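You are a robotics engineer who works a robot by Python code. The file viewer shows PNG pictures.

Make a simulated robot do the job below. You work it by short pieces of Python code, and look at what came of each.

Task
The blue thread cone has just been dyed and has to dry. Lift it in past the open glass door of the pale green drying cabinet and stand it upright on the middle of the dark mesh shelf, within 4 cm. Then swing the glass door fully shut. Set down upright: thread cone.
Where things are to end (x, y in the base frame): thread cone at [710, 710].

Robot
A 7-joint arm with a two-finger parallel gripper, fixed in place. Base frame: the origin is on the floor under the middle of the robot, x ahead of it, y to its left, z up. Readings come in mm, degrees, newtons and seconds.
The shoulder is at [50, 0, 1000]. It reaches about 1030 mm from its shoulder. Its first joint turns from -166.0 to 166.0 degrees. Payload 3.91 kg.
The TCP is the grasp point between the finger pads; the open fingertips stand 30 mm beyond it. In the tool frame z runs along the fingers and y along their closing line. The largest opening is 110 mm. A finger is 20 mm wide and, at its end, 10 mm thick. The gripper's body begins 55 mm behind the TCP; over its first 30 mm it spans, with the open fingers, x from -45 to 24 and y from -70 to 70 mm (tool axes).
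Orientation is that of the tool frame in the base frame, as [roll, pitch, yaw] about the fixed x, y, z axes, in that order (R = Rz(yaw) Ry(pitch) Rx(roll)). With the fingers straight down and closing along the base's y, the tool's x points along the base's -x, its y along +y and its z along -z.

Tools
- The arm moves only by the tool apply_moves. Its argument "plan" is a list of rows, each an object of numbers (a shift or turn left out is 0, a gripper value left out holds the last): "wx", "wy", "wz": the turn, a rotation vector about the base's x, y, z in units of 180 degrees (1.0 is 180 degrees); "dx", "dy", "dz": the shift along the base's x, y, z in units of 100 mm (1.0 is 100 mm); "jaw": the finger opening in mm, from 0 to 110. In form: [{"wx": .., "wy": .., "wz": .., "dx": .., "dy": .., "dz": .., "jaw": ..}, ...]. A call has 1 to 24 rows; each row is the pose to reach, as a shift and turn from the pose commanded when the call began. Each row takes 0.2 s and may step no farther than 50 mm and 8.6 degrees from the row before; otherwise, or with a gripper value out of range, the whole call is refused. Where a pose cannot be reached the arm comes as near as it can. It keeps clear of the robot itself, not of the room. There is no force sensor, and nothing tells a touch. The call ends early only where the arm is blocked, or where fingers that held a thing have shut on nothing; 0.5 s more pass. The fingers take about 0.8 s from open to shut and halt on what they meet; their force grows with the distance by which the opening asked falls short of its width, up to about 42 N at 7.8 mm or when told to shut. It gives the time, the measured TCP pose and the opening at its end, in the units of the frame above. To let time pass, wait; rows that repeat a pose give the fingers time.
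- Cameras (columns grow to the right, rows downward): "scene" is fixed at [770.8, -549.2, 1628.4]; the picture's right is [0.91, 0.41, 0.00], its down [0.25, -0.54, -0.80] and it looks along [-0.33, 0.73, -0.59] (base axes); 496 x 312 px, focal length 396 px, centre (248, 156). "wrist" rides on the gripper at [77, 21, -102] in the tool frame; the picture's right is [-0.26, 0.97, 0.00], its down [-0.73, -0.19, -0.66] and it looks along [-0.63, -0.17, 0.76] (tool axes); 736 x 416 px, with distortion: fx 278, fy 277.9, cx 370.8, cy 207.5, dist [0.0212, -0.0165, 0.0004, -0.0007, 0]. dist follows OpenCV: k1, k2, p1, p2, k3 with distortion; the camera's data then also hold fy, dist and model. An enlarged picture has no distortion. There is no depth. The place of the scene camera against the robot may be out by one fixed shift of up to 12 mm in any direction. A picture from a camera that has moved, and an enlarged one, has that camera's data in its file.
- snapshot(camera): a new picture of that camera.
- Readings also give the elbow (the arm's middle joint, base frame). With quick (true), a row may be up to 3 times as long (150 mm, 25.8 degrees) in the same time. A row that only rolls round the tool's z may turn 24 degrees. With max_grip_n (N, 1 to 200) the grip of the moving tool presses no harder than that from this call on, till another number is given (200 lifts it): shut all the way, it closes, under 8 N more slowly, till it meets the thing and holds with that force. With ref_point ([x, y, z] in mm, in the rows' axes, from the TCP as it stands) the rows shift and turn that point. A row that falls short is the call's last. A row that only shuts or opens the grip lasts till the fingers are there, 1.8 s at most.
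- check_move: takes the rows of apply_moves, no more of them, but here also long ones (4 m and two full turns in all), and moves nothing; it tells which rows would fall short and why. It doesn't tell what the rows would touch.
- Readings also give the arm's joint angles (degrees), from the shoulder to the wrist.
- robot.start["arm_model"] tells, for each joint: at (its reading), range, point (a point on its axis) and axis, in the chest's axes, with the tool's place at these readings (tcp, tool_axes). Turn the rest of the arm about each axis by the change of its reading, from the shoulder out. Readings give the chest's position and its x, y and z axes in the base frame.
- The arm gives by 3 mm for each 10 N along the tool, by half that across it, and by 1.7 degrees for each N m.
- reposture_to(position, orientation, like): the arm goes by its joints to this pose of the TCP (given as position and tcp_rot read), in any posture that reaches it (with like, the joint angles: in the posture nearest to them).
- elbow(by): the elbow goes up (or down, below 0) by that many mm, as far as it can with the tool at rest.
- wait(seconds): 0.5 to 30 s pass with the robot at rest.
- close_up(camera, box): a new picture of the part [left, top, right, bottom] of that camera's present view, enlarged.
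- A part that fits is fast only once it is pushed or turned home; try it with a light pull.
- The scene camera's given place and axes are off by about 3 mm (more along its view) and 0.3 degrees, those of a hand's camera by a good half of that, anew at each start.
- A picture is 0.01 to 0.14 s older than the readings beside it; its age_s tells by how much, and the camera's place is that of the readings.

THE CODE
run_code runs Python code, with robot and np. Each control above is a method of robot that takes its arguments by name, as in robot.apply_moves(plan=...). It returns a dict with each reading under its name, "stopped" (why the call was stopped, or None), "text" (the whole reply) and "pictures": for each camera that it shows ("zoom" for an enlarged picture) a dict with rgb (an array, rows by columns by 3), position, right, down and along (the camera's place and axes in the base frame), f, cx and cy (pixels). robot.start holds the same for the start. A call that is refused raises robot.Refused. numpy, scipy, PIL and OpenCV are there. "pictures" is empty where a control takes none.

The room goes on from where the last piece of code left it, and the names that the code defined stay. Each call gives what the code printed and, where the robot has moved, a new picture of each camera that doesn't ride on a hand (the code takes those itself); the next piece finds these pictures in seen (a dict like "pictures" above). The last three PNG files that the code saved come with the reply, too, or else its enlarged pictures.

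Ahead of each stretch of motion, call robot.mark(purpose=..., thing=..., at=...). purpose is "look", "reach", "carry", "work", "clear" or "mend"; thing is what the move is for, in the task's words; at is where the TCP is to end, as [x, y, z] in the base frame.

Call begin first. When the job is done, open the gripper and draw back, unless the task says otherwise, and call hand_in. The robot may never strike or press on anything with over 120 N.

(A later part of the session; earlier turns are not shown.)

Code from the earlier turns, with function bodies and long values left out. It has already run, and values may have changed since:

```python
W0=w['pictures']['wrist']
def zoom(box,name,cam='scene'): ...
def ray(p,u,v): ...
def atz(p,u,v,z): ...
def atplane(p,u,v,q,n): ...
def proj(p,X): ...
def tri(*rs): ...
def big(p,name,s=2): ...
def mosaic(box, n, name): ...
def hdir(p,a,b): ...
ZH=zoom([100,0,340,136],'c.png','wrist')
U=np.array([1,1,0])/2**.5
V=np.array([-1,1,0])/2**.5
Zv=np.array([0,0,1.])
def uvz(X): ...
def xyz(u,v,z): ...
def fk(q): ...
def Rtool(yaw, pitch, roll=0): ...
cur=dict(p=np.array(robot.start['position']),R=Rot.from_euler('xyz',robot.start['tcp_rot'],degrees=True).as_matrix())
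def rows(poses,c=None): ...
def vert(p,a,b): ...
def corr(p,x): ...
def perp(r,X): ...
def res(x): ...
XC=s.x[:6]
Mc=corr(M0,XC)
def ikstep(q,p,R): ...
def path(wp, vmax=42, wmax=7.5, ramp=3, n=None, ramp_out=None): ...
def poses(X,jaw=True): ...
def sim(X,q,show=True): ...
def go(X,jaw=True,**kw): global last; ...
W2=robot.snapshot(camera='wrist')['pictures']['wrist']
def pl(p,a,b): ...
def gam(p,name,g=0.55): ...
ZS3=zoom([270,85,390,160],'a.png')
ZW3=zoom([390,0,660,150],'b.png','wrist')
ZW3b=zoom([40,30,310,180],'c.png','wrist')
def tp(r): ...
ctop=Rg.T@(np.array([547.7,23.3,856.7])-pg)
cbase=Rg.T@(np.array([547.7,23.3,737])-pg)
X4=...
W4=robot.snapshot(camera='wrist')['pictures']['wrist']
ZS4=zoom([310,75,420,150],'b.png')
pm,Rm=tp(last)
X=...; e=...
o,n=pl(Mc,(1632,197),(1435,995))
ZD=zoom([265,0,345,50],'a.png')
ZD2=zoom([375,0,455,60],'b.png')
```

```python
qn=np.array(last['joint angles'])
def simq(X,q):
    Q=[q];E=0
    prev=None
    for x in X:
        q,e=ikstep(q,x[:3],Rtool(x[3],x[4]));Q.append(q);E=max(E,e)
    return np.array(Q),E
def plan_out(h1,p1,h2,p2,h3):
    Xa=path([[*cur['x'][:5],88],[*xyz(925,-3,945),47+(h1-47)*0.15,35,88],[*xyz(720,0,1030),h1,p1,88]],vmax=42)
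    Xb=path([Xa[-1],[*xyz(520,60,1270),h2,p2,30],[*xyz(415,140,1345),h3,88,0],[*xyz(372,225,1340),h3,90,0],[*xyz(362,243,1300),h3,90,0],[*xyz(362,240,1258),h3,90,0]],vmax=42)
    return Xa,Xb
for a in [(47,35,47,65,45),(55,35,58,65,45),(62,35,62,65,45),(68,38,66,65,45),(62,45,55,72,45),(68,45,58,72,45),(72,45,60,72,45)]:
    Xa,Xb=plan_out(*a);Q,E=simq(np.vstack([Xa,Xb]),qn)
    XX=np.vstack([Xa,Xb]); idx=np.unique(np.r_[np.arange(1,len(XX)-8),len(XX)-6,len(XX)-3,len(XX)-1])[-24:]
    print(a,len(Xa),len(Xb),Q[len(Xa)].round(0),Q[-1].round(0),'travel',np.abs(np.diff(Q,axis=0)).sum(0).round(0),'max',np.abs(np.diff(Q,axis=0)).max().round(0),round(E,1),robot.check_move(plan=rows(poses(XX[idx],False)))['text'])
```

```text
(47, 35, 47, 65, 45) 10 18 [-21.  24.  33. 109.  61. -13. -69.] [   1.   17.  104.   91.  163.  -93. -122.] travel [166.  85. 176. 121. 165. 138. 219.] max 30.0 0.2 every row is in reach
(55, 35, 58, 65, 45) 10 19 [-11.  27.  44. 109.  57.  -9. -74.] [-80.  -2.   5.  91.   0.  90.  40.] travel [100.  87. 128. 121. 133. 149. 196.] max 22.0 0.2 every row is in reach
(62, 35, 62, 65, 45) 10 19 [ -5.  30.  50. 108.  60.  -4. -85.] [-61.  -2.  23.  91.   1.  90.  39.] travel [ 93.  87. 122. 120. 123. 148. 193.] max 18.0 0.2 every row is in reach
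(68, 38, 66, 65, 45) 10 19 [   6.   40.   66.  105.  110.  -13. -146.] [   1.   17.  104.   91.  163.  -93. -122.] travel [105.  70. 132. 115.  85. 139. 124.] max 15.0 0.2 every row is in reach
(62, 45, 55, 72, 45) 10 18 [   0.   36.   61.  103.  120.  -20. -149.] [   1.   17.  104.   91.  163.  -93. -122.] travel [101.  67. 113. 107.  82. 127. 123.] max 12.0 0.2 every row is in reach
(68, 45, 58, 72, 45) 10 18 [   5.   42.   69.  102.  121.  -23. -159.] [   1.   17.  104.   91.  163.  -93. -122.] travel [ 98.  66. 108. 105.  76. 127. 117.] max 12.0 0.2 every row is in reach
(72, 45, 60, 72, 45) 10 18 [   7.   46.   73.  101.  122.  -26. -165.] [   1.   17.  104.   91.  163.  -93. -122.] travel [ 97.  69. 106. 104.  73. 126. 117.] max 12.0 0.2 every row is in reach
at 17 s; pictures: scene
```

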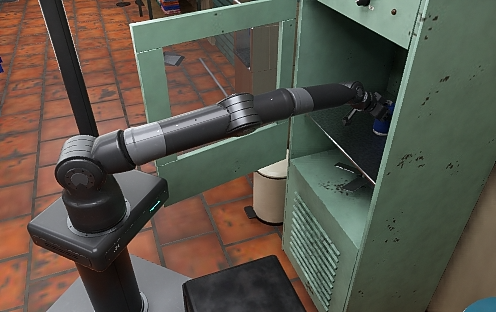

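```python
H=np.array([769.,276.])  # hinge on the outer face (u,v)
FP=np.array([(x,y*w,z) for x in(-10,10) for y in(-1,1) for w,z in[(9,30),(10,26),(15,8),(16,-15)]],float)
def push_x(th,r,z,h,p,gap=0):
    t=np.radians(th); d=-np.sin(t)*U-np.cos(t)*V; n=-np.cos(t)*U+np.sin(t)*V
    s=(-(FP@Rtool(h,p).T)@n).max()
    return np.r_[xyz(H[0],H[1],z)+r*d+n*(s+gap),h,p,0]
def plan_out(z1,h1,p1,h2,p2,h3):
    Xa=path([[*cur['x'][:5],88],[*xyz(925,-3,942),47+(h1-47)*0.1,35,88],[*xyz(720,0,z1),h1,p1,88]],vmax=42)
    Xb=path([Xa[-1],[*xyz(520,60,1250),h2,p2,30],[*xyz(405,135,1345),h3,88,0],[*xyz(360,220,1340),h3,90,0],[*xyz(350,240,1300),h3,90,0],[*xyz(350,237,1258),h3,90,0]],vmax=42)
    Xc=path([Xb[-1]]+[push_x(th,425,1258,45+(h3-45)*th/78.5,40+50*th/78.5) for th in (78.5,65,50,35,20,10,0)],vmax=35)
    return Xa,Xb,Xc
for a in [(990,55,35,60,58,45),(990,60,35,62,58,45),(990,64,35,64,58,45),(990,60,35,66,58,55),(990,55,35,66,55,55),(1030,62,45,55,72,45)]:
    Xa,Xb,Xc=plan_out(*a);Q,E=simq(np.vstack([Xa,Xb,Xc]),qn)
    print(a,Q[len(Xa)].round(0),Q[len(Xa)+len(Xb)].round(0),Q[-1].round(0),'travel',np.abs(np.diff(Q,axis=0)).sum(0).round(0),'max',np.abs(np.diff(Q,axis=0)).max().round(0),round(E,1))
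```

```text
(990, 55, 35, 60, 58, 45) [ -7.  33.  49. 111.  46. -15. -68.] [-55.  -4.  29.  93.   2.  90.  39.] [-36.  17.  -4.  79.  18.  36. -22.] travel [ 99. 136. 154. 165. 160. 211. 257.] max 21.0 0.2
(990, 60, 35, 62, 58, 45) [ -3.  36.  53. 110.  46. -12. -74.] [-44.  -4.  39.  93.   3.  90.  38.] [-29.  17.   6.  79.  12.  35. -18.] travel [ 93. 138. 152. 164. 149. 208. 248.] max 21.0 0.2
(990, 64, 35, 64, 58, 45) [ -1.  38.  56. 110.  47.  -9. -79.] [-36.  -5.  46.  93.   3.  90.  37.] [-24.  17.  12.  79.   8.  35. -16.] travel [ 89. 140. 152. 163. 142. 206. 245.] max 21.0 0.2
(990, 60, 35, 66, 58, 55) [ -3.  36.  53. 110.  46. -12. -74.] [-31.  -5.  50.  93.   4.  90.  27.] [-21.  17.  16.  79.   6.  35. -14.] travel [ 83. 142. 144. 163. 139. 208. 230.] max 21.0 0.2
(990, 55, 35, 66, 55, 55) [ -7.  33.  49. 111.  46. -15. -68.] [-27.  -6.  54.  93.   4.  90.  26.] [-19.  17.  19.  79.   4.  35. -13.] travel [ 76. 147. 140. 165. 138. 212. 231.] max 21.0 0.2
(1030, 62, 45, 55, 72, 45) [   0.   36.   61.  103.  121.  -20. -149.] [   4.   18.  109.   93.  163.  -93. -120.] [  14.   54.  103.   79.   99.  -63. -148.] travel [145. 103. 168. 143. 152. 162. 164.] max 12.0 0.2
at 17 s; pictures: none, as the robot has not moved
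```

```python
Xa,Xb,Xc=plan_out(990,60,35,62,58,45)
Xa=np.vstack([[*cur['x'][:5],88],Xa])
print(robot.check_move(plan=rows(poses(Xa)))['text'])
robot.mark(purpose='clear',thing='thread cone',at=[float(v) for v in Xa[-1][:3].round()])
r=go(Xa)
W5=robot.snapshot(camera='wrist')['pictures']['wrist']; gam(W5,'a.png',0.7)
ZS5=zoom([310,75,420,150],'b.png'); gam(ZS5,'b.png')
```

```text
every row is in reach
time: 20.5
position: [508.5, 506.9, 988.1]
tcp_rot: [-179.7, 54.9, -119.8]
width: 88.3
joint angles: [-3.4, 35.4, 52.7, 110.7, 44.1, -12.0, -71.5]
elbow: [310.4, 46.5, 1326.2]
joints allow a turn about the tool's z of: [320.0, -310.0]
chest position: [-0.7, -0.7, 999.5]
chest axes: [[1.0, 0.0001, -0.0001], [-0.0001, 1.0, -0.0001], [0.0001, 0.0001, 1.0]]
4.16 times; it has an f, cx and cy of its own (312, 496, 3) 1646.2 -238.7 337.0
at 20 s; pictures: scene, a.png, b.png
```

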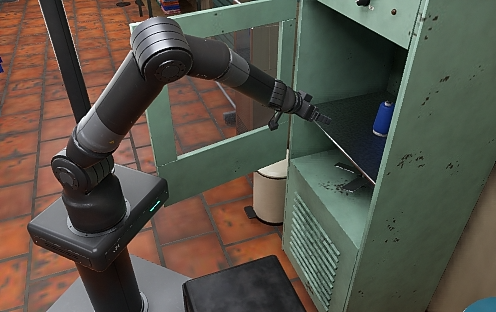

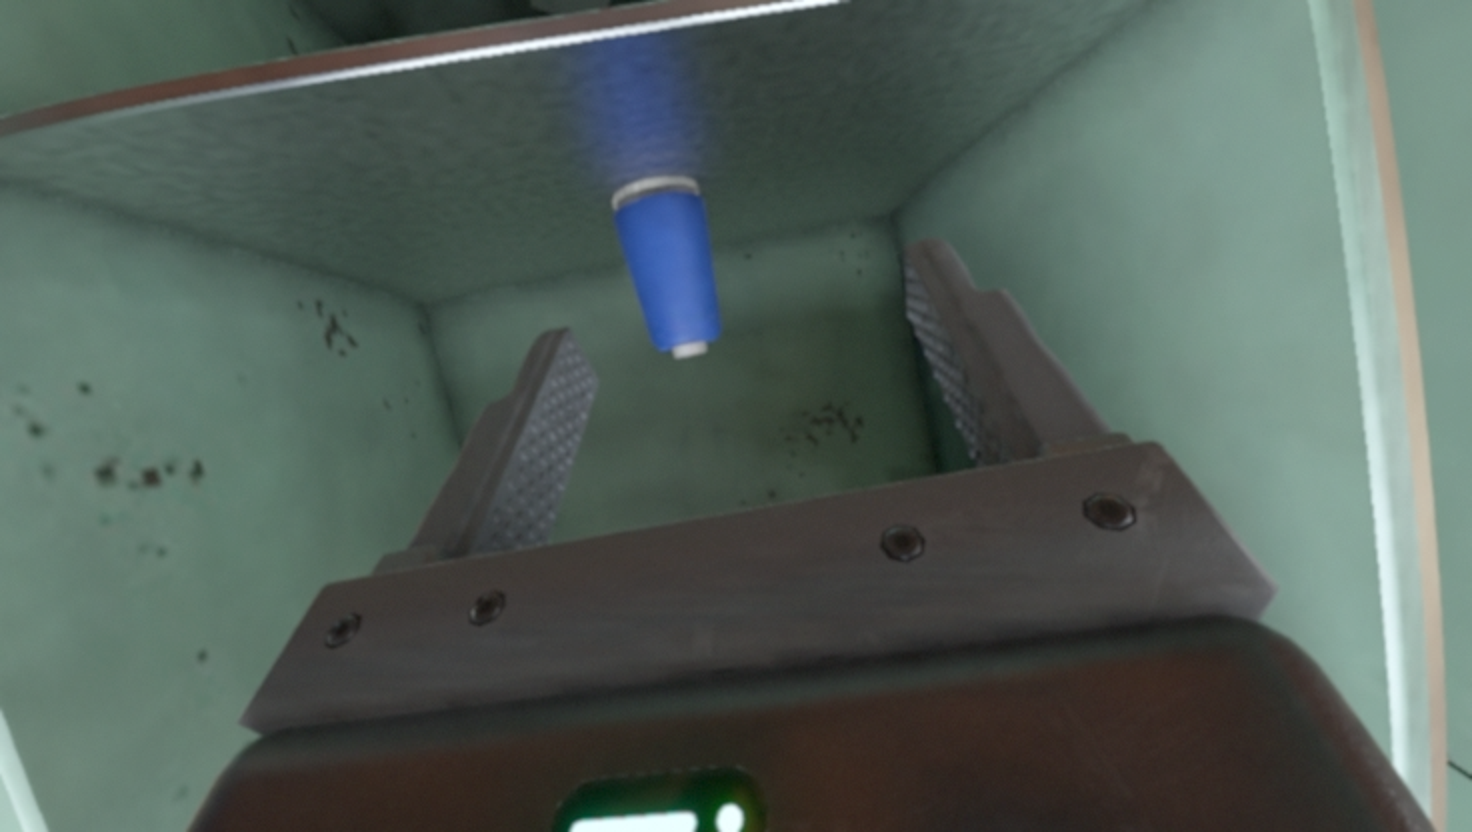

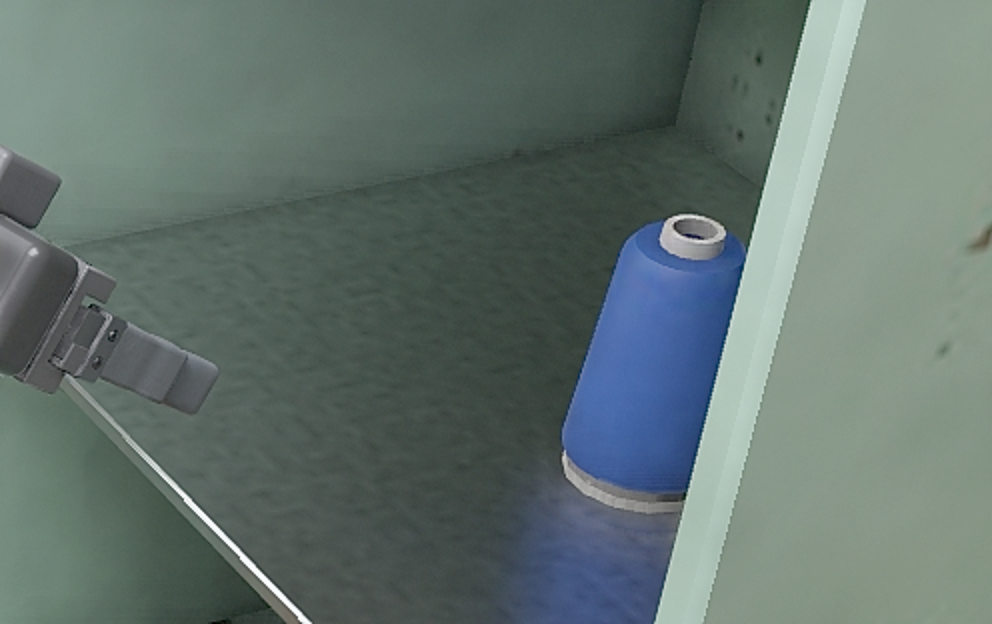

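```python
print('cone top',tri(ray(corr(ZS5,XC),695/2,229/2),ray(W5,690/2,354/2)))
o,n=pl(Mc,(1183,73),(1145,637))
print('door inner hinge edge',[uvz(atplane(W5,q[0]/2,q[1]/2,o,n)) for q in [(1372,0),(1432,500),(1447,800)]])
o,n=pl(Mc,(1212,0),(1165,636))
print('wall inner edge',[uvz(atplane(W5,q[0]/2,q[1]/2,o,n)) for q in [(1310,0),(1378,500)]],[uvz(atplane(W5,q[0]/2,q[1]/2,V*257.5,V)) for q in [(1310,0),(1378,500)]])
qn=np.array(last['joint angles'])
Xb=path([cur['x'],[*xyz(520,60,1250),62,58,30],[*xyz(405,135,1345),45,88,0],[*xyz(360,220,1340),45,90,0],[*xyz(350,240,1300),45,90,0],[*xyz(350,237,1258),45,90,0]],vmax=42)
q=qn
for x in Xb:
    q,e=ikstep(q,x[:3],Rtool(x[3],x[4]));R=Rtool(x[3],x[4]);pts=fk(q)[2]
    t=np.radians(78.5);n=-np.cos(t)*U+np.sin(t)*V;f=lambda X:(round((X-xyz(*H,0))@n),round(X[2]))
    print(uvz(x[:3]).round(0),x[3:].round(0),q.round(0),'tip',f(x[:3]+R@[0,x[5]/2+10,30]),'body',f(x[:3]+R@[24,70,-55]),'cam',f(x[:3]+R@[95,40,-95]),'elb',f(pts[3]))
print(robot.check_move(plan=rows(poses(Xb)))['text'])
```

```text
cone top (array([714. , 710.3, 967.2]), [1.4, 1.4])
door inner hinge edge [array([764.9, 249.3, 904.1]), array([ 762.1,  244.1, 1083. ]), array([ 764.1,  248. , 1210.1])]
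wall inner edge [array([795.5, 263.8, 887.6]), array([ 796.6,  267.1, 1096. ])] [array([790.8, 257.5, 889.7]), array([ 789.6,  257.5, 1092.1])]
[ 713.    1. 1001.] [60. 35. 86.] [ -3.  33.  52. 111.  46. -10. -71.] tip (-204, 984) body (-193, 1014) cam (-227, 979) elb (-340, 1338)
[ 698.    2. 1024.] [61. 36. 81.] [ -4.  28.  50. 112.  49.  -6. -71.] tip (-202, 1007) body (-188, 1037) cam (-224, 1003) elb (-314, 1360)
[ 676.    6. 1058.] [61. 37. 75.] [ -9.  19.  42. 113.  53.   2. -70.] tip (-197, 1040) body (-181, 1072) cam (-217, 1040) elb (-260, 1388)
[ 652.   10. 1091.] [61. 39. 68.] [-21.  11.  27. 114.  46.  11. -59.] tip (-191, 1072) body (-172, 1107) cam (-209, 1077) elb (-210, 1406)
[ 628.   17. 1123.] [62. 42. 61.] [-28.   5.  19. 113.  34.  17. -44.] tip (-184, 1103) body (-162, 1142) cam (-199, 1115) elb (-184, 1414)
[ 604.   24. 1154.] [62. 45. 54.] [-30.   1.  17. 112.  24.  25. -33.] tip (-175, 1133) body (-150, 1176) cam (-187, 1154) elb (-168, 1419)
[ 579.   33. 1185.] [62. 48. 47.] [-31.  -3.  18. 110.  18.  33. -25.] tip (-165, 1163) body (-136, 1210) cam (-173, 1193) elb (-156, 1421)
[ 553.   44. 1215.] [62. 52. 39.] [-31.  -5.  19. 107.  13.  42. -19.] tip (-153, 1191) body (-120, 1244) cam (-157, 1232) elb (-146, 1421)
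[ 527.   56. 1243.] [62. 57. 32.] [-31.  -8.  20. 104.  11.  51. -15.] tip (-139, 1218) body (-102, 1276) cam (-140, 1270) elb (-139, 1421)
[ 501.   70. 1271.] [61. 62. 24.] [-31.  -8.  22.  99.   7.  62.  -9.] tip (-125, 1244) body (-82, 1308) cam (-118, 1311) elb (-134, 1421)
[ 480.   81. 1294.] [57. 69. 17.] [-32.  -8.  25.  93.   4.  72.  -1.] tip (-115, 1266) body (-64, 1336) cam (-95, 1348) elb (-135, 1421)
[ 462.   91. 1313.] [53. 75. 11.] [-32.  -6.  27.  88.   1.  82.   6.] tip (-105, 1284) body (-48, 1359) cam (-73, 1379) elb (-139, 1421)
[ 442.  104. 1329.] [49. 81.  5.] [-33.  -4.  29.  83.  -0.  91.  13.] tip (-92, 1300) body (-30, 1380) cam (-50, 1408) elb (-143, 1421)
[ 417.  124. 1343.] [46. 87.  1.] [-35.  -3.  32.  80.   0. 100.  21.] tip (-69, 1313) body (-5, 1397) cam (-20, 1433) elb (-144, 1421)
[ 391.  155. 1345.] [45. 89.  0.] [-37.  -3.  34.  80.   1. 102.  26.] tip (-34, 1315) body (30, 1399) cam (15, 1438) elb (-140, 1421)
[ 373.  191. 1343.] [45. 90.  0.] [-39.  -3.  38.  79.   1. 103.  32.] tip (6, 1313) body (69, 1398) cam (54, 1438) elb (-139, 1421)
[ 357.  227. 1335.] [45. 90.  0.] [-42.  -1.  41.  79.   1. 102.  38.] tip (44, 1305) body (107, 1390) cam (92, 1430) elb (-138, 1420)
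[ 350.  240. 1298.] [45. 90.  0.] [-42.  -3.  42.  86.   2.  96.  39.] tip (58, 1268) body (122, 1353) cam (106, 1393) elb (-136, 1421)
[ 350.  239. 1271.] [45. 90.  0.] [-42.  -4.  41.  90.   2.  92.  38.] tip (57, 1241) body (121, 1326) cam (105, 1366) elb (-134, 1421)
[ 350.  237. 1258.] [45. 90.  0.] [-42.  -4.  41.  93.   3.  90.  38.] tip (55, 1228) body (119, 1313) cam (103, 1353) elb (-134, 1421)
every row is in reach
at 20 s; pictures: scene
```

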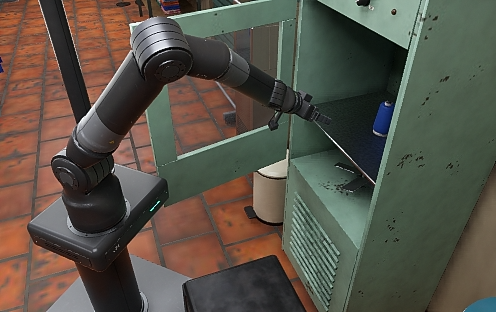

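```python
Xb=path([cur['x'],[*xyz(520,56,1252),62,58,30],[*xyz(405,130,1345),45,88,0],[*xyz(360,216,1340),45,90,0],[*xyz(350,235,1300),45,90,0],[*xyz(350,230,1258),45,90,0]],vmax=42)
print(robot.check_move(plan=rows(poses(Xb)))['text'])
robot.mark(purpose='reach',thing='glass door',at=[float(v) for v in Xb[-1][:3].round()])
r=go(Xb)
W6=robot.snapshot(camera='wrist')['pictures']['wrist']; gam(W6,'a.png',1)
M6=mosaic([0,0,496,312],3,'b.png')
```

```text
every row is in reach
time: 28.3
position: [84.1, 410.1, 1258.7]
tcp_rot: [-179.9, 0.1, -135.1]
width: 0.0
joint angles: [-138.6, -6.2, -48.2, 93.6, -4.8, 90.4, 45.6]
elbow: [84.3, 12.0, 1421.0]
joints allow a turn about the tool's z of: [130.0, -220.0]
chest position: [-0.7, -0.7, 999.5]
chest axes: [[1.0, 0.0001, 0.0], [-0.0001, 1.0, -0.0001], [0.0, 0.0001, 1.0]]
at 28 s; pictures: scene, a.png, b.png
```

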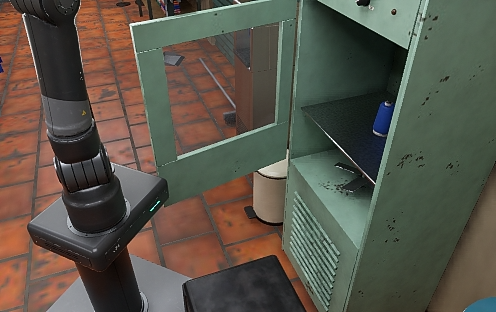

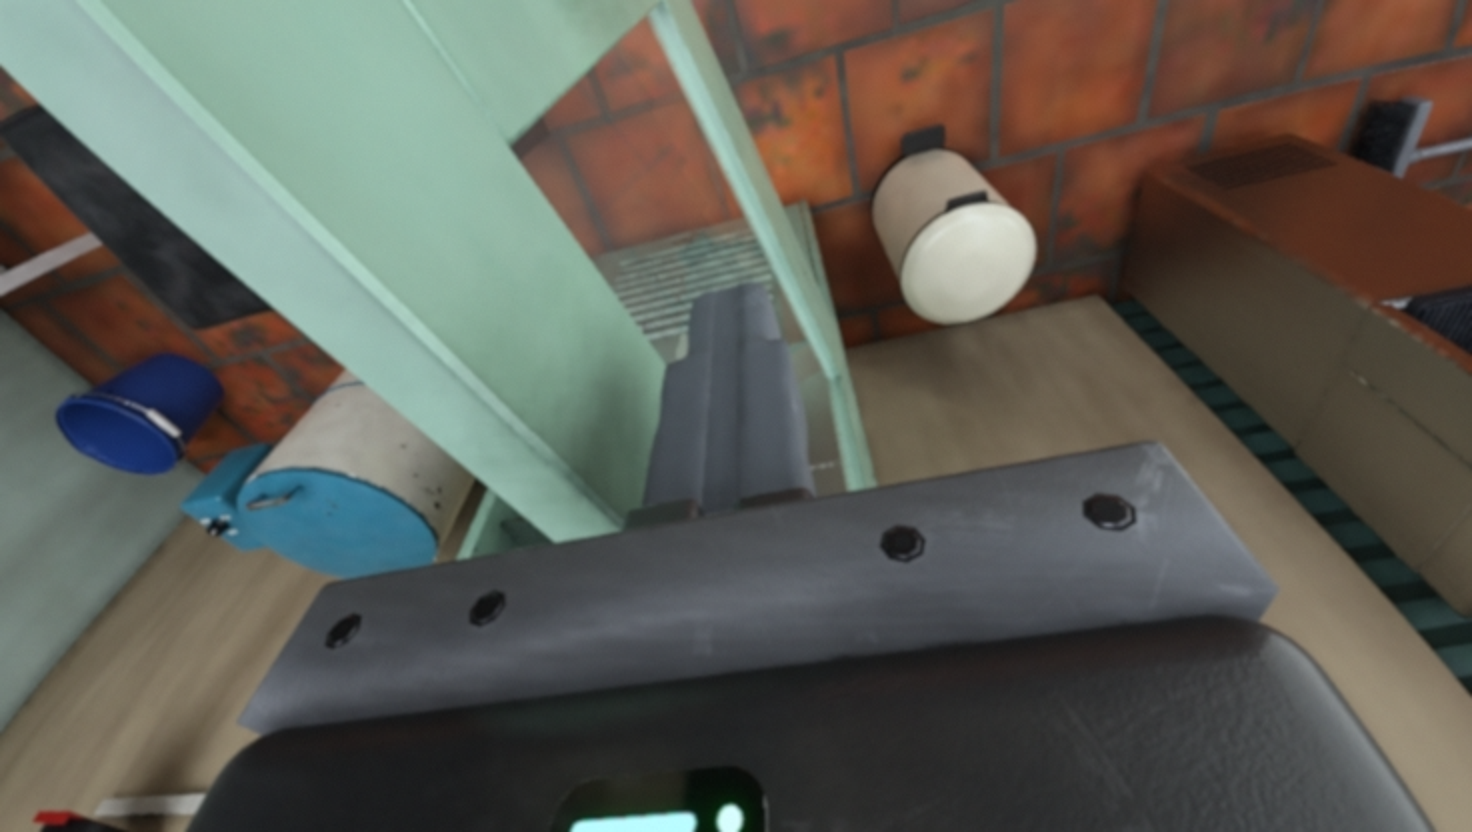

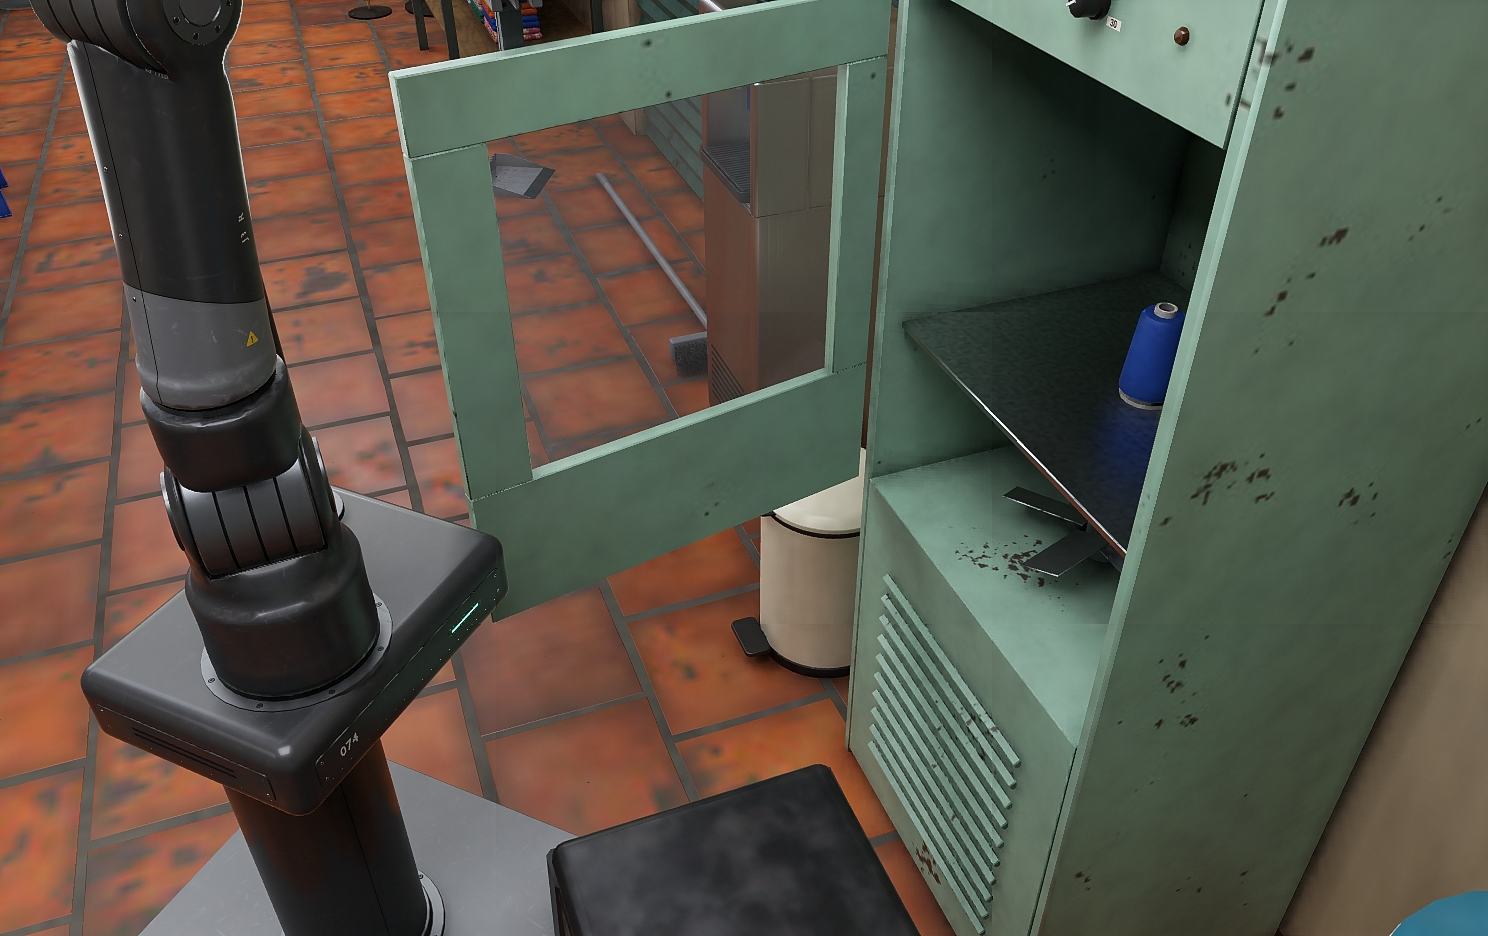

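```python
for a,b in [((152,67),(255,72.5)),((303,1),(331,2)),((529,87),(419,187.5))]:
    X,e=tri(ray(W0,*a),ray(W6,*b));print(uvz(X),e)
o,n=pl(W0,(0,148),(420,246)); print('outer top',[uvz(atplane(W6,q[0]/2,q[1]/2,o,n)) for q in [(88,0),(400,315)]])
o,n=pl(W0,(0,195),(330,260)); print('inner top',[uvz(atplane(W6,q[0]/2,q[1]/2,o,n)) for q in [(0,68),(345,370)]])
H=np.array([764.,269.])
qn=np.array(last['joint angles'])
def ps(th,r=430): return push_x(th,r,1258,45,40+50*min(1,th/78.5))
Xc=path([cur['x']]+[ps(th,r) for th,r in ((78.5,420),(65,415),(50,420),(35,430),(20,440),(10,445),(3,445))],vmax=32,ramp=4,ramp_out=4)
print(len(Xc));q=qn
for x in Xc:
    q,e=ikstep(q,x[:3],Rtool(x[3],x[4]));pts=fk(q)[2]
    print(uvz(x[:3]).round(0),x[3:].round(0),q.round(0),'elb',uvz(pts[3]).round(0),'wr',uvz(pts[5]).round(0))
print(robot.check_move(plan=rows(poses(Xc,False)))['text'])
```

```text
[ 299.   182.1 1202.5] [0.2, 0.2]
[301.8 179.8 827. ] [1.4, 1.4]
[701.5 261.5 816.2] [1.8, 1.8]
outer top [array([ 256.2,  167.8, 1270.8]), array([ 312.1,  170.2, 1262.1])]
inner top [array([ 259.3,  157.8, 1279.9]), array([ 315.8,  160.5, 1272.4])]
22
[ 349.  222. 1258.] [45. 90.  0.] [-138.   -7.  -48.   94.   -5.   91.   45.] elb [  65.  -59. 1420.] wr [ 349.  222. 1463.]
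[ 349.  207. 1258.] [45. 90.  0.] [-138.   -9.  -48.   96.   -7.   91.   46.] elb [  66.  -75. 1419.] wr [ 348.  207. 1463.]
[ 352.  184. 1258.] [45. 89.  0.] [-137.  -12.  -47.   97.   -9.   91.   45.] elb [  66.  -96. 1416.] wr [ 350.  184. 1463.]
[ 362.  155. 1258.] [45. 87.  0.] [-136.  -16.  -46.   99.  -14.   89.   45.] elb [  65. -124. 1411.] wr [ 350.  155. 1463.]
[ 373.  127. 1258.] [45. 83.  0.] [-135.  -19.  -45.  101.  -19.   88.   45.] elb [  61. -149. 1405.] wr [ 349.  127. 1462.]
[ 385.   98. 1258.] [45. 80.  0.] [-133.  -22.  -45.  103.  -22.   86.   44.] elb [  57. -170. 1399.] wr [ 351.   98. 1460.]
[ 398.   70. 1258.] [45. 78.  0.] [-131.  -25.  -45.  104.  -26.   85.   42.] elb [  53. -188. 1393.] wr [ 354.   70. 1458.]
[ 412.   43. 1258.] [45. 75.  0.] [-130.  -27.  -46.  104.  -29.   83.   41.] elb [  48. -204. 1386.] wr [ 358.   43. 1456.]
[ 428.   17. 1258.] [45. 72.  0.] [-129.  -29.  -48.  105.  -32.   81.   38.] elb [  45. -216. 1381.] wr [ 365.   17. 1453.]
[ 446.   -8. 1258.] [45. 69.  0.] [-129.  -30.  -50.  105.  -35.   79.   36.] elb [  43. -225. 1377.] wr [ 374.   -8. 1450.]
[ 465.  -32. 1258.] [45. 67.  0.] [-128.  -31.  -52.  104.  -37.   76.   34.] elb [  43. -233. 1373.] wr [ 384.  -32. 1446.]
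[ 485.  -56. 1258.] [45. 64.  0.] [-129.  -32.  -55.  103.  -39.   73.   32.] elb [  45. -239. 1369.] wr [ 395.  -56. 1442.]
[ 506.  -78. 1258.] [45. 61.  0.] [-130.  -32.  -59.  102.  -41.   70.   29.] elb [  49. -245. 1366.] wr [ 408.  -78. 1438.]
[ 530.  -97. 1258.] [45. 59.  0.] [-132.  -33.  -63.  101.  -43.   67.   27.] elb [  57. -248. 1363.] wr [ 423.  -97. 1433.]
[ 555. -115. 1258.] [45. 56.  0.] [-134.  -33.  -67.   98.  -44.   64.   26.] elb [  68. -251. 1361.] wr [ 441. -115. 1428.]
[ 581. -131. 1258.] [45. 53.  0.] [-138.  -33.  -72.   96.  -46.   61.   24.] elb [  82. -255. 1357.] wr [ 459. -131. 1423.]
[ 608. -146. 1258.] [45. 51.  0.] [-141.  -34.  -76.   94.  -48.   58.   23.] elb [  98. -258. 1352.] wr [ 478. -146. 1417.]
[ 637. -157. 1258.] [45. 48.  0.] [-146.  -35.  -81.   91.  -50.   55.   23.] elb [ 117. -261. 1346.] wr [ 500. -157. 1411.]
[ 666. -166. 1258.] [45. 46.  0.] [-150.  -37.  -85.   87.  -52.   53.   22.] elb [ 138. -264. 1339.] wr [ 523. -166. 1405.]
[ 688. -171. 1258.] [45. 44.  0.] [-154.  -38.  -88.   85.  -54.   51.   22.] elb [ 155. -264. 1333.] wr [ 540. -171. 1400.]
[ 704. -173. 1258.] [45. 43.  0.] [-157.  -39.  -90.   83.  -55.   50.   22.] elb [ 167. -264. 1328.] wr [ 553. -173. 1397.]
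[ 711. -174. 1258.] [45. 42.  0.] [-158.  -39.  -91.   82.  -56.   50.   22.] elb [ 173. -264. 1326.] wr [ 559. -174. 1395.]
every row is in reach
at 28 s; pictures: scene
```

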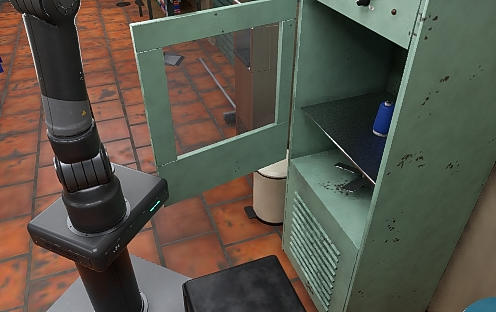

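```python
c=uvz(atz(Mc,672,730,810));print('platform corner',c,np.linalg.norm(c[:2]-H))
H=np.array([764.,272.])
Xc=path([cur['x']]+[ps(th,r) for th,r in ((78.5,420),(65,415),(50,420),(35,430),(20,440),(10,445),(2,445))],vmax=31,ramp=5,ramp_out=4)
print(len(Xc)); chk=robot.check_move(plan=rows(poses(Xc,False)))['text'];print(chk)
if chk=='every row is in reach' and np.linalg.norm(c[:2]-H)>555:
    robot.mark(purpose='work',thing='glass door',at=[float(v) for v in ps(0,445)[:3].round()])
    r=go(Xc,jaw=False)
    W7=robot.snapshot(camera='wrist')['pictures']['wrist']; gam(W7,'a.png',1)
    M7=mosaic([0,0,496,312],4,'b.png')
```

```text
platform corner [247.   43.6 810. ] 564.0081925194252
23
every row is in reach
time: 33.3
position: [628.1, 386.2, 1259.4]
tcp_rot: [-179.8, 48.5, -135.0]
width: 0.0
joint angles: [-158.8, -39.2, -91.8, 81.3, -56.1, 49.5, 22.4]
elbow: [315.5, -58.5, 1324.0]
joints allow a turn about the tool's z of: [160.0, -200.0]
chest position: [-0.6, -0.7, 999.5]
chest axes: [[1.0, 0.0001, -0.0001], [-0.0001, 1.0, 0.0], [0.0001, 0.0, 1.0]]
at 33 s; pictures: scene, a.png, b.png
```

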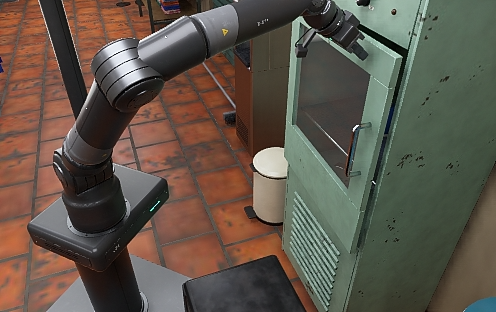

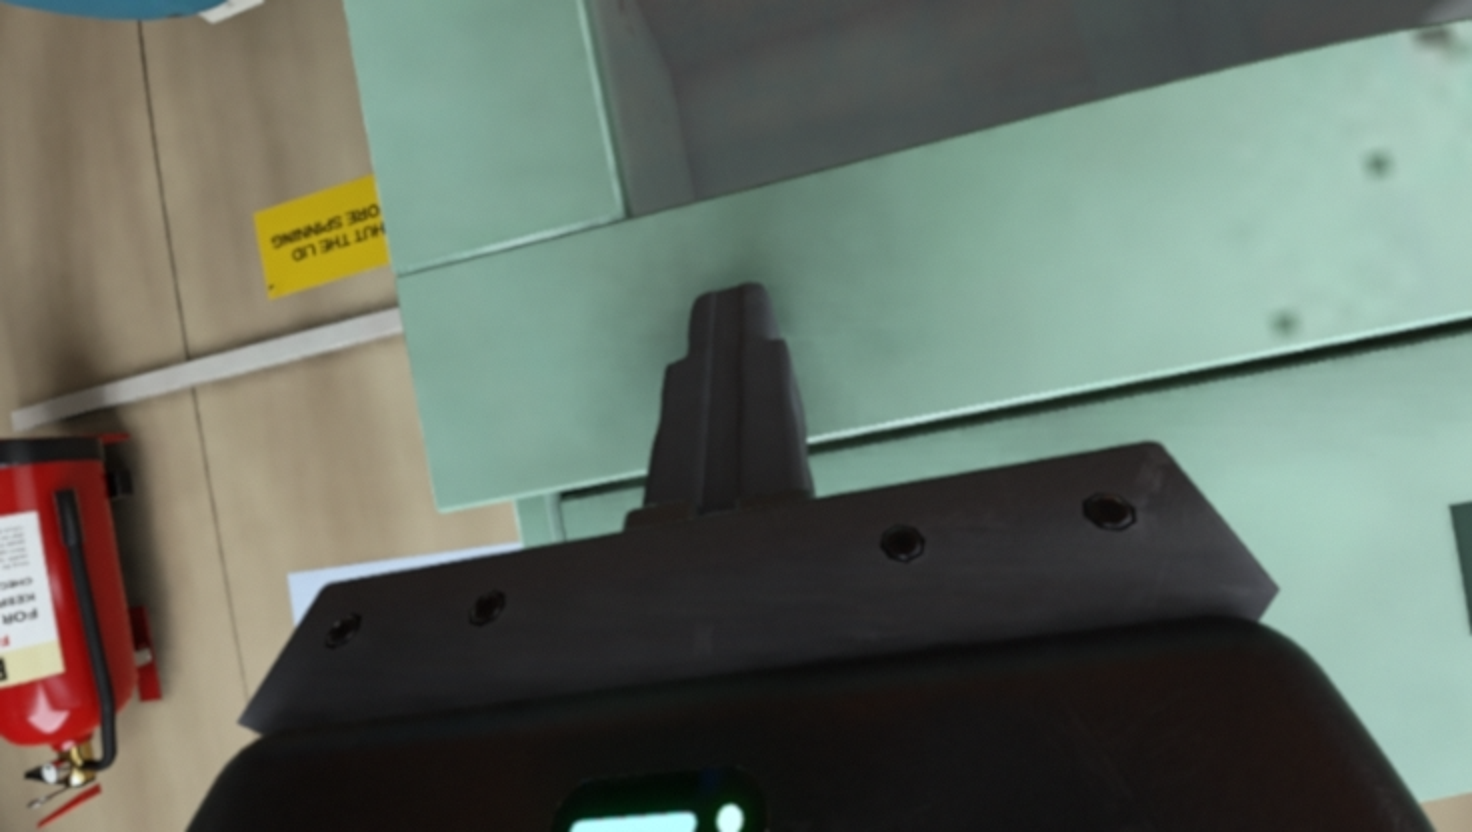

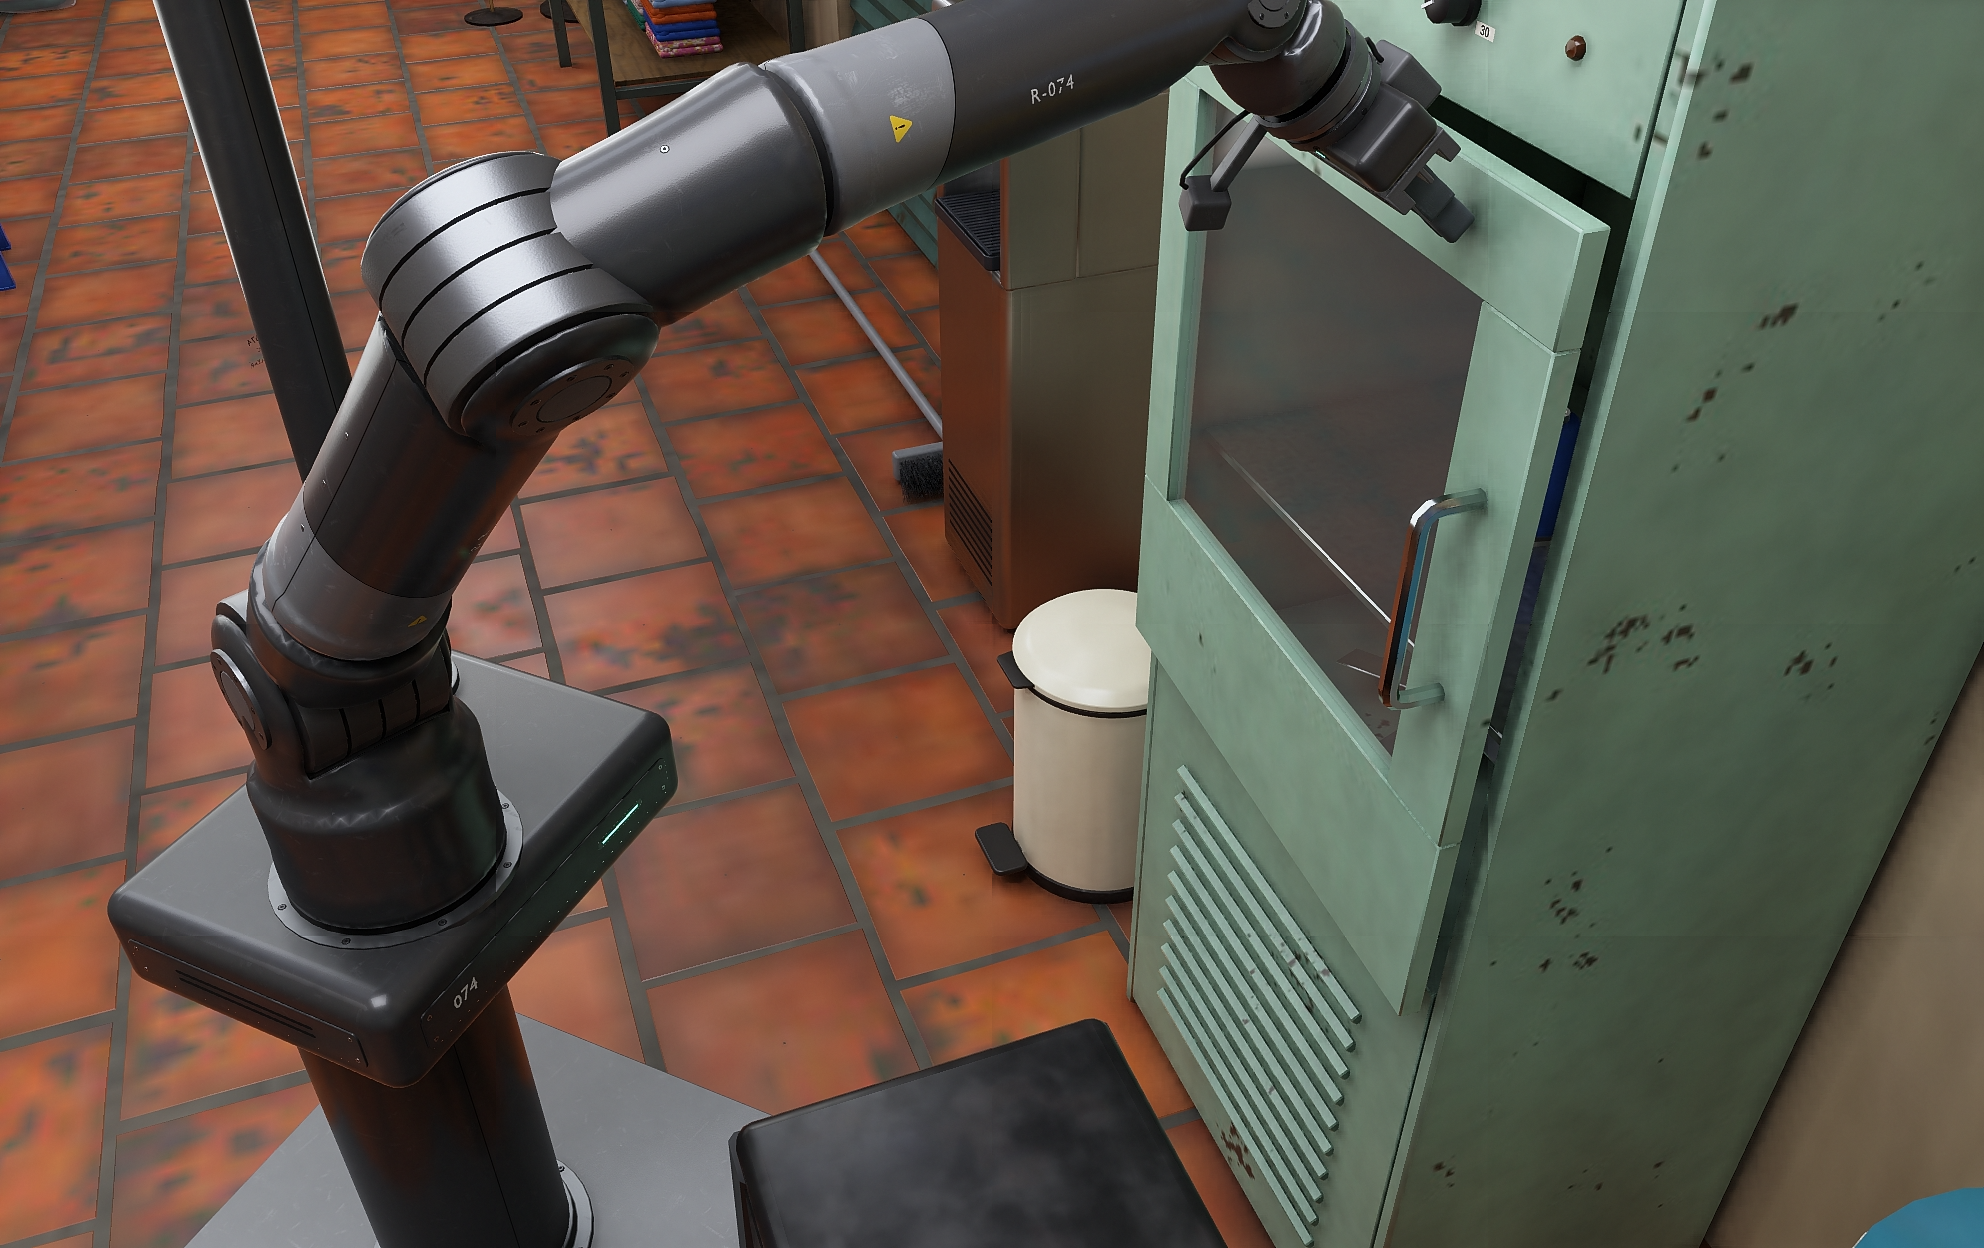

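```python
ZS7=zoom([350,35,433,95],'a.png'); gam(ZS7,'a.png',0.9)
M7c=corr(M7,XC)
for nm,a,b in [('top outer corner',(1584,233),(438,512)),('rail joint',(1555,351),(399,274)),('window corner',(1482,302),(627,218)),('panel corner',(1632,197),(562,497))]:
    X,e=tri(ray(M7c,*a),ray(W7,b[0]/2,b[1]/2));print(nm,uvz(X),e)
for nm,a in [('outer',(1584,233)),('inner',(1609,228)),('wall in',(1630,215)),('wall out',(1645,215))]: print(nm,uvz(atplane(M7c,*a,V*-274,V)))
print('door dir wrist',hdir(W7,(627/2,218/2),(1470/2,20/2)),'scene',hdir(M7c,(1138,626),(1400,1016)),hdir(M7c,(1146,477),(1440,846)),'sill',hdir(Mc,(1165,640),(1432,995)))
pm,Rm=tp(last);print('tip u',((pm+FP@Rm.T)@U).max(), 'cmd',((cur['p']+FP@cur['R'].T)@U).max())
```

```text
5.20 times; it has an f, cx and cy of its own (312, 496, 3) 2057.8 -498.2 629.2
top outer corner [ 745.1 -277.6 1274.7] [0.9, 0.9]
rail joint [ 745.4 -275.8 1200.7] [0.4, 0.4]
window corner [ 748.1 -201.1 1199.5] [1.0, 1.0]
panel corner [ 789.2 -259.8 1281. ] [0.4, 0.4]
outer [ 748.4 -274.  1271.8]
inner [ 765.  -274.  1272.2]
wall in [ 777.5 -274.  1277.9]
wall out [ 788.1 -274.  1276.4]
door dir wrist 132.44939237094314 scene 132.5506726236754 133.09293169877523 sill 134.57500148461824
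tip u 746.3366724666264 cmd 748.1913159325628
at 33 s; pictures: a.png
```

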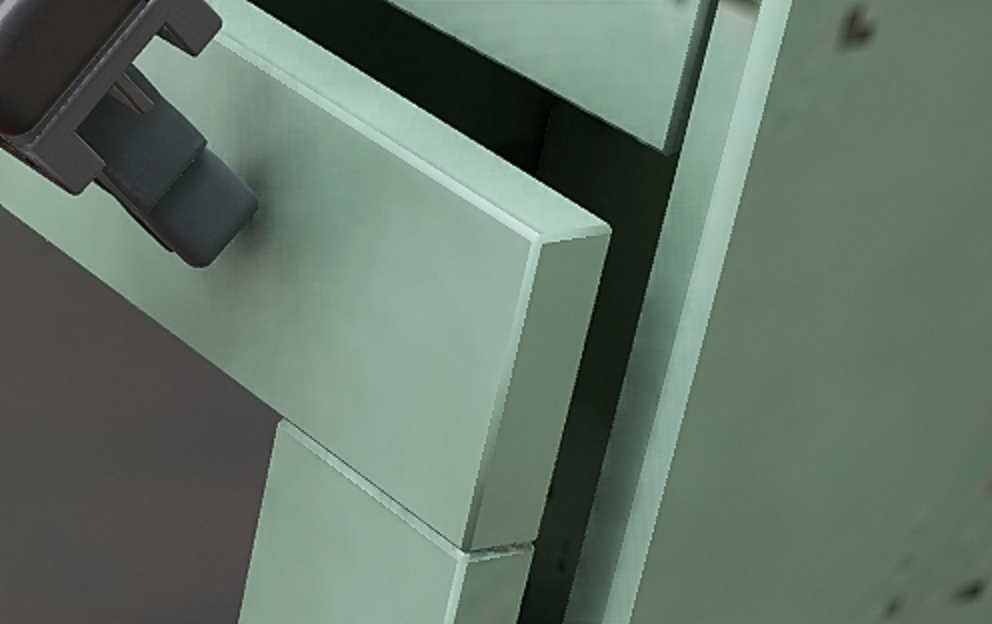

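```python
x0=cur['x'].copy()
Xd=np.array([np.r_[x0[:3]+U*d,x0[3:]] for d in (7,14,19,22,24)])
print(robot.check_move(plan=rows(poses(Xd,False)))['text'])
robot.mark(purpose='work',thing='glass door',at=[float(v) for v in Xd[-1][:3].round()])
r=go(Xd,jaw=False)
pm,Rm=tp(last);print('tip u',((pm+FP@Rm.T)@U).max(), 'cmd',((cur['p']+FP@cur['R'].T)@U).max())
W8=robot.snapshot(camera='wrist')['pictures']['wrist']; gam(W8,'a.png',1)
ZS8=zoom([350,35,433,95],'b.png'); gam(ZS8,'b.png',0.9)
M8=mosaic([0,0,496,312],4,'c.png')
```

```text
every row is in reach
time: 34.5
position: [643.0, 398.9, 1258.3]
tcp_rot: [-179.9, 47.8, -134.9]
width: 0.0
joint angles: [-163.4, -40.7, -94.3, 76.9, -56.7, 51.5, 21.2]
elbow: [325.1, -41.3, 1315.1]
joints allow a turn about the tool's z of: [150.0, -190.0]
chest position: [-1.0, -1.1, 999.5]
chest axes: [[1.0, 0.0001, 0.0004], [-0.0001, 1.0, 0.0004], [-0.0004, -0.0004, 1.0]]
tip u 765.6799839794282 cmd 772.1913159325628
5.20 times; it has an f, cx and cy of its own (312, 496, 3) 2057.8 -498.2 629.2
at 35 s; pictures: scene, a.png, b.png, c.png
```

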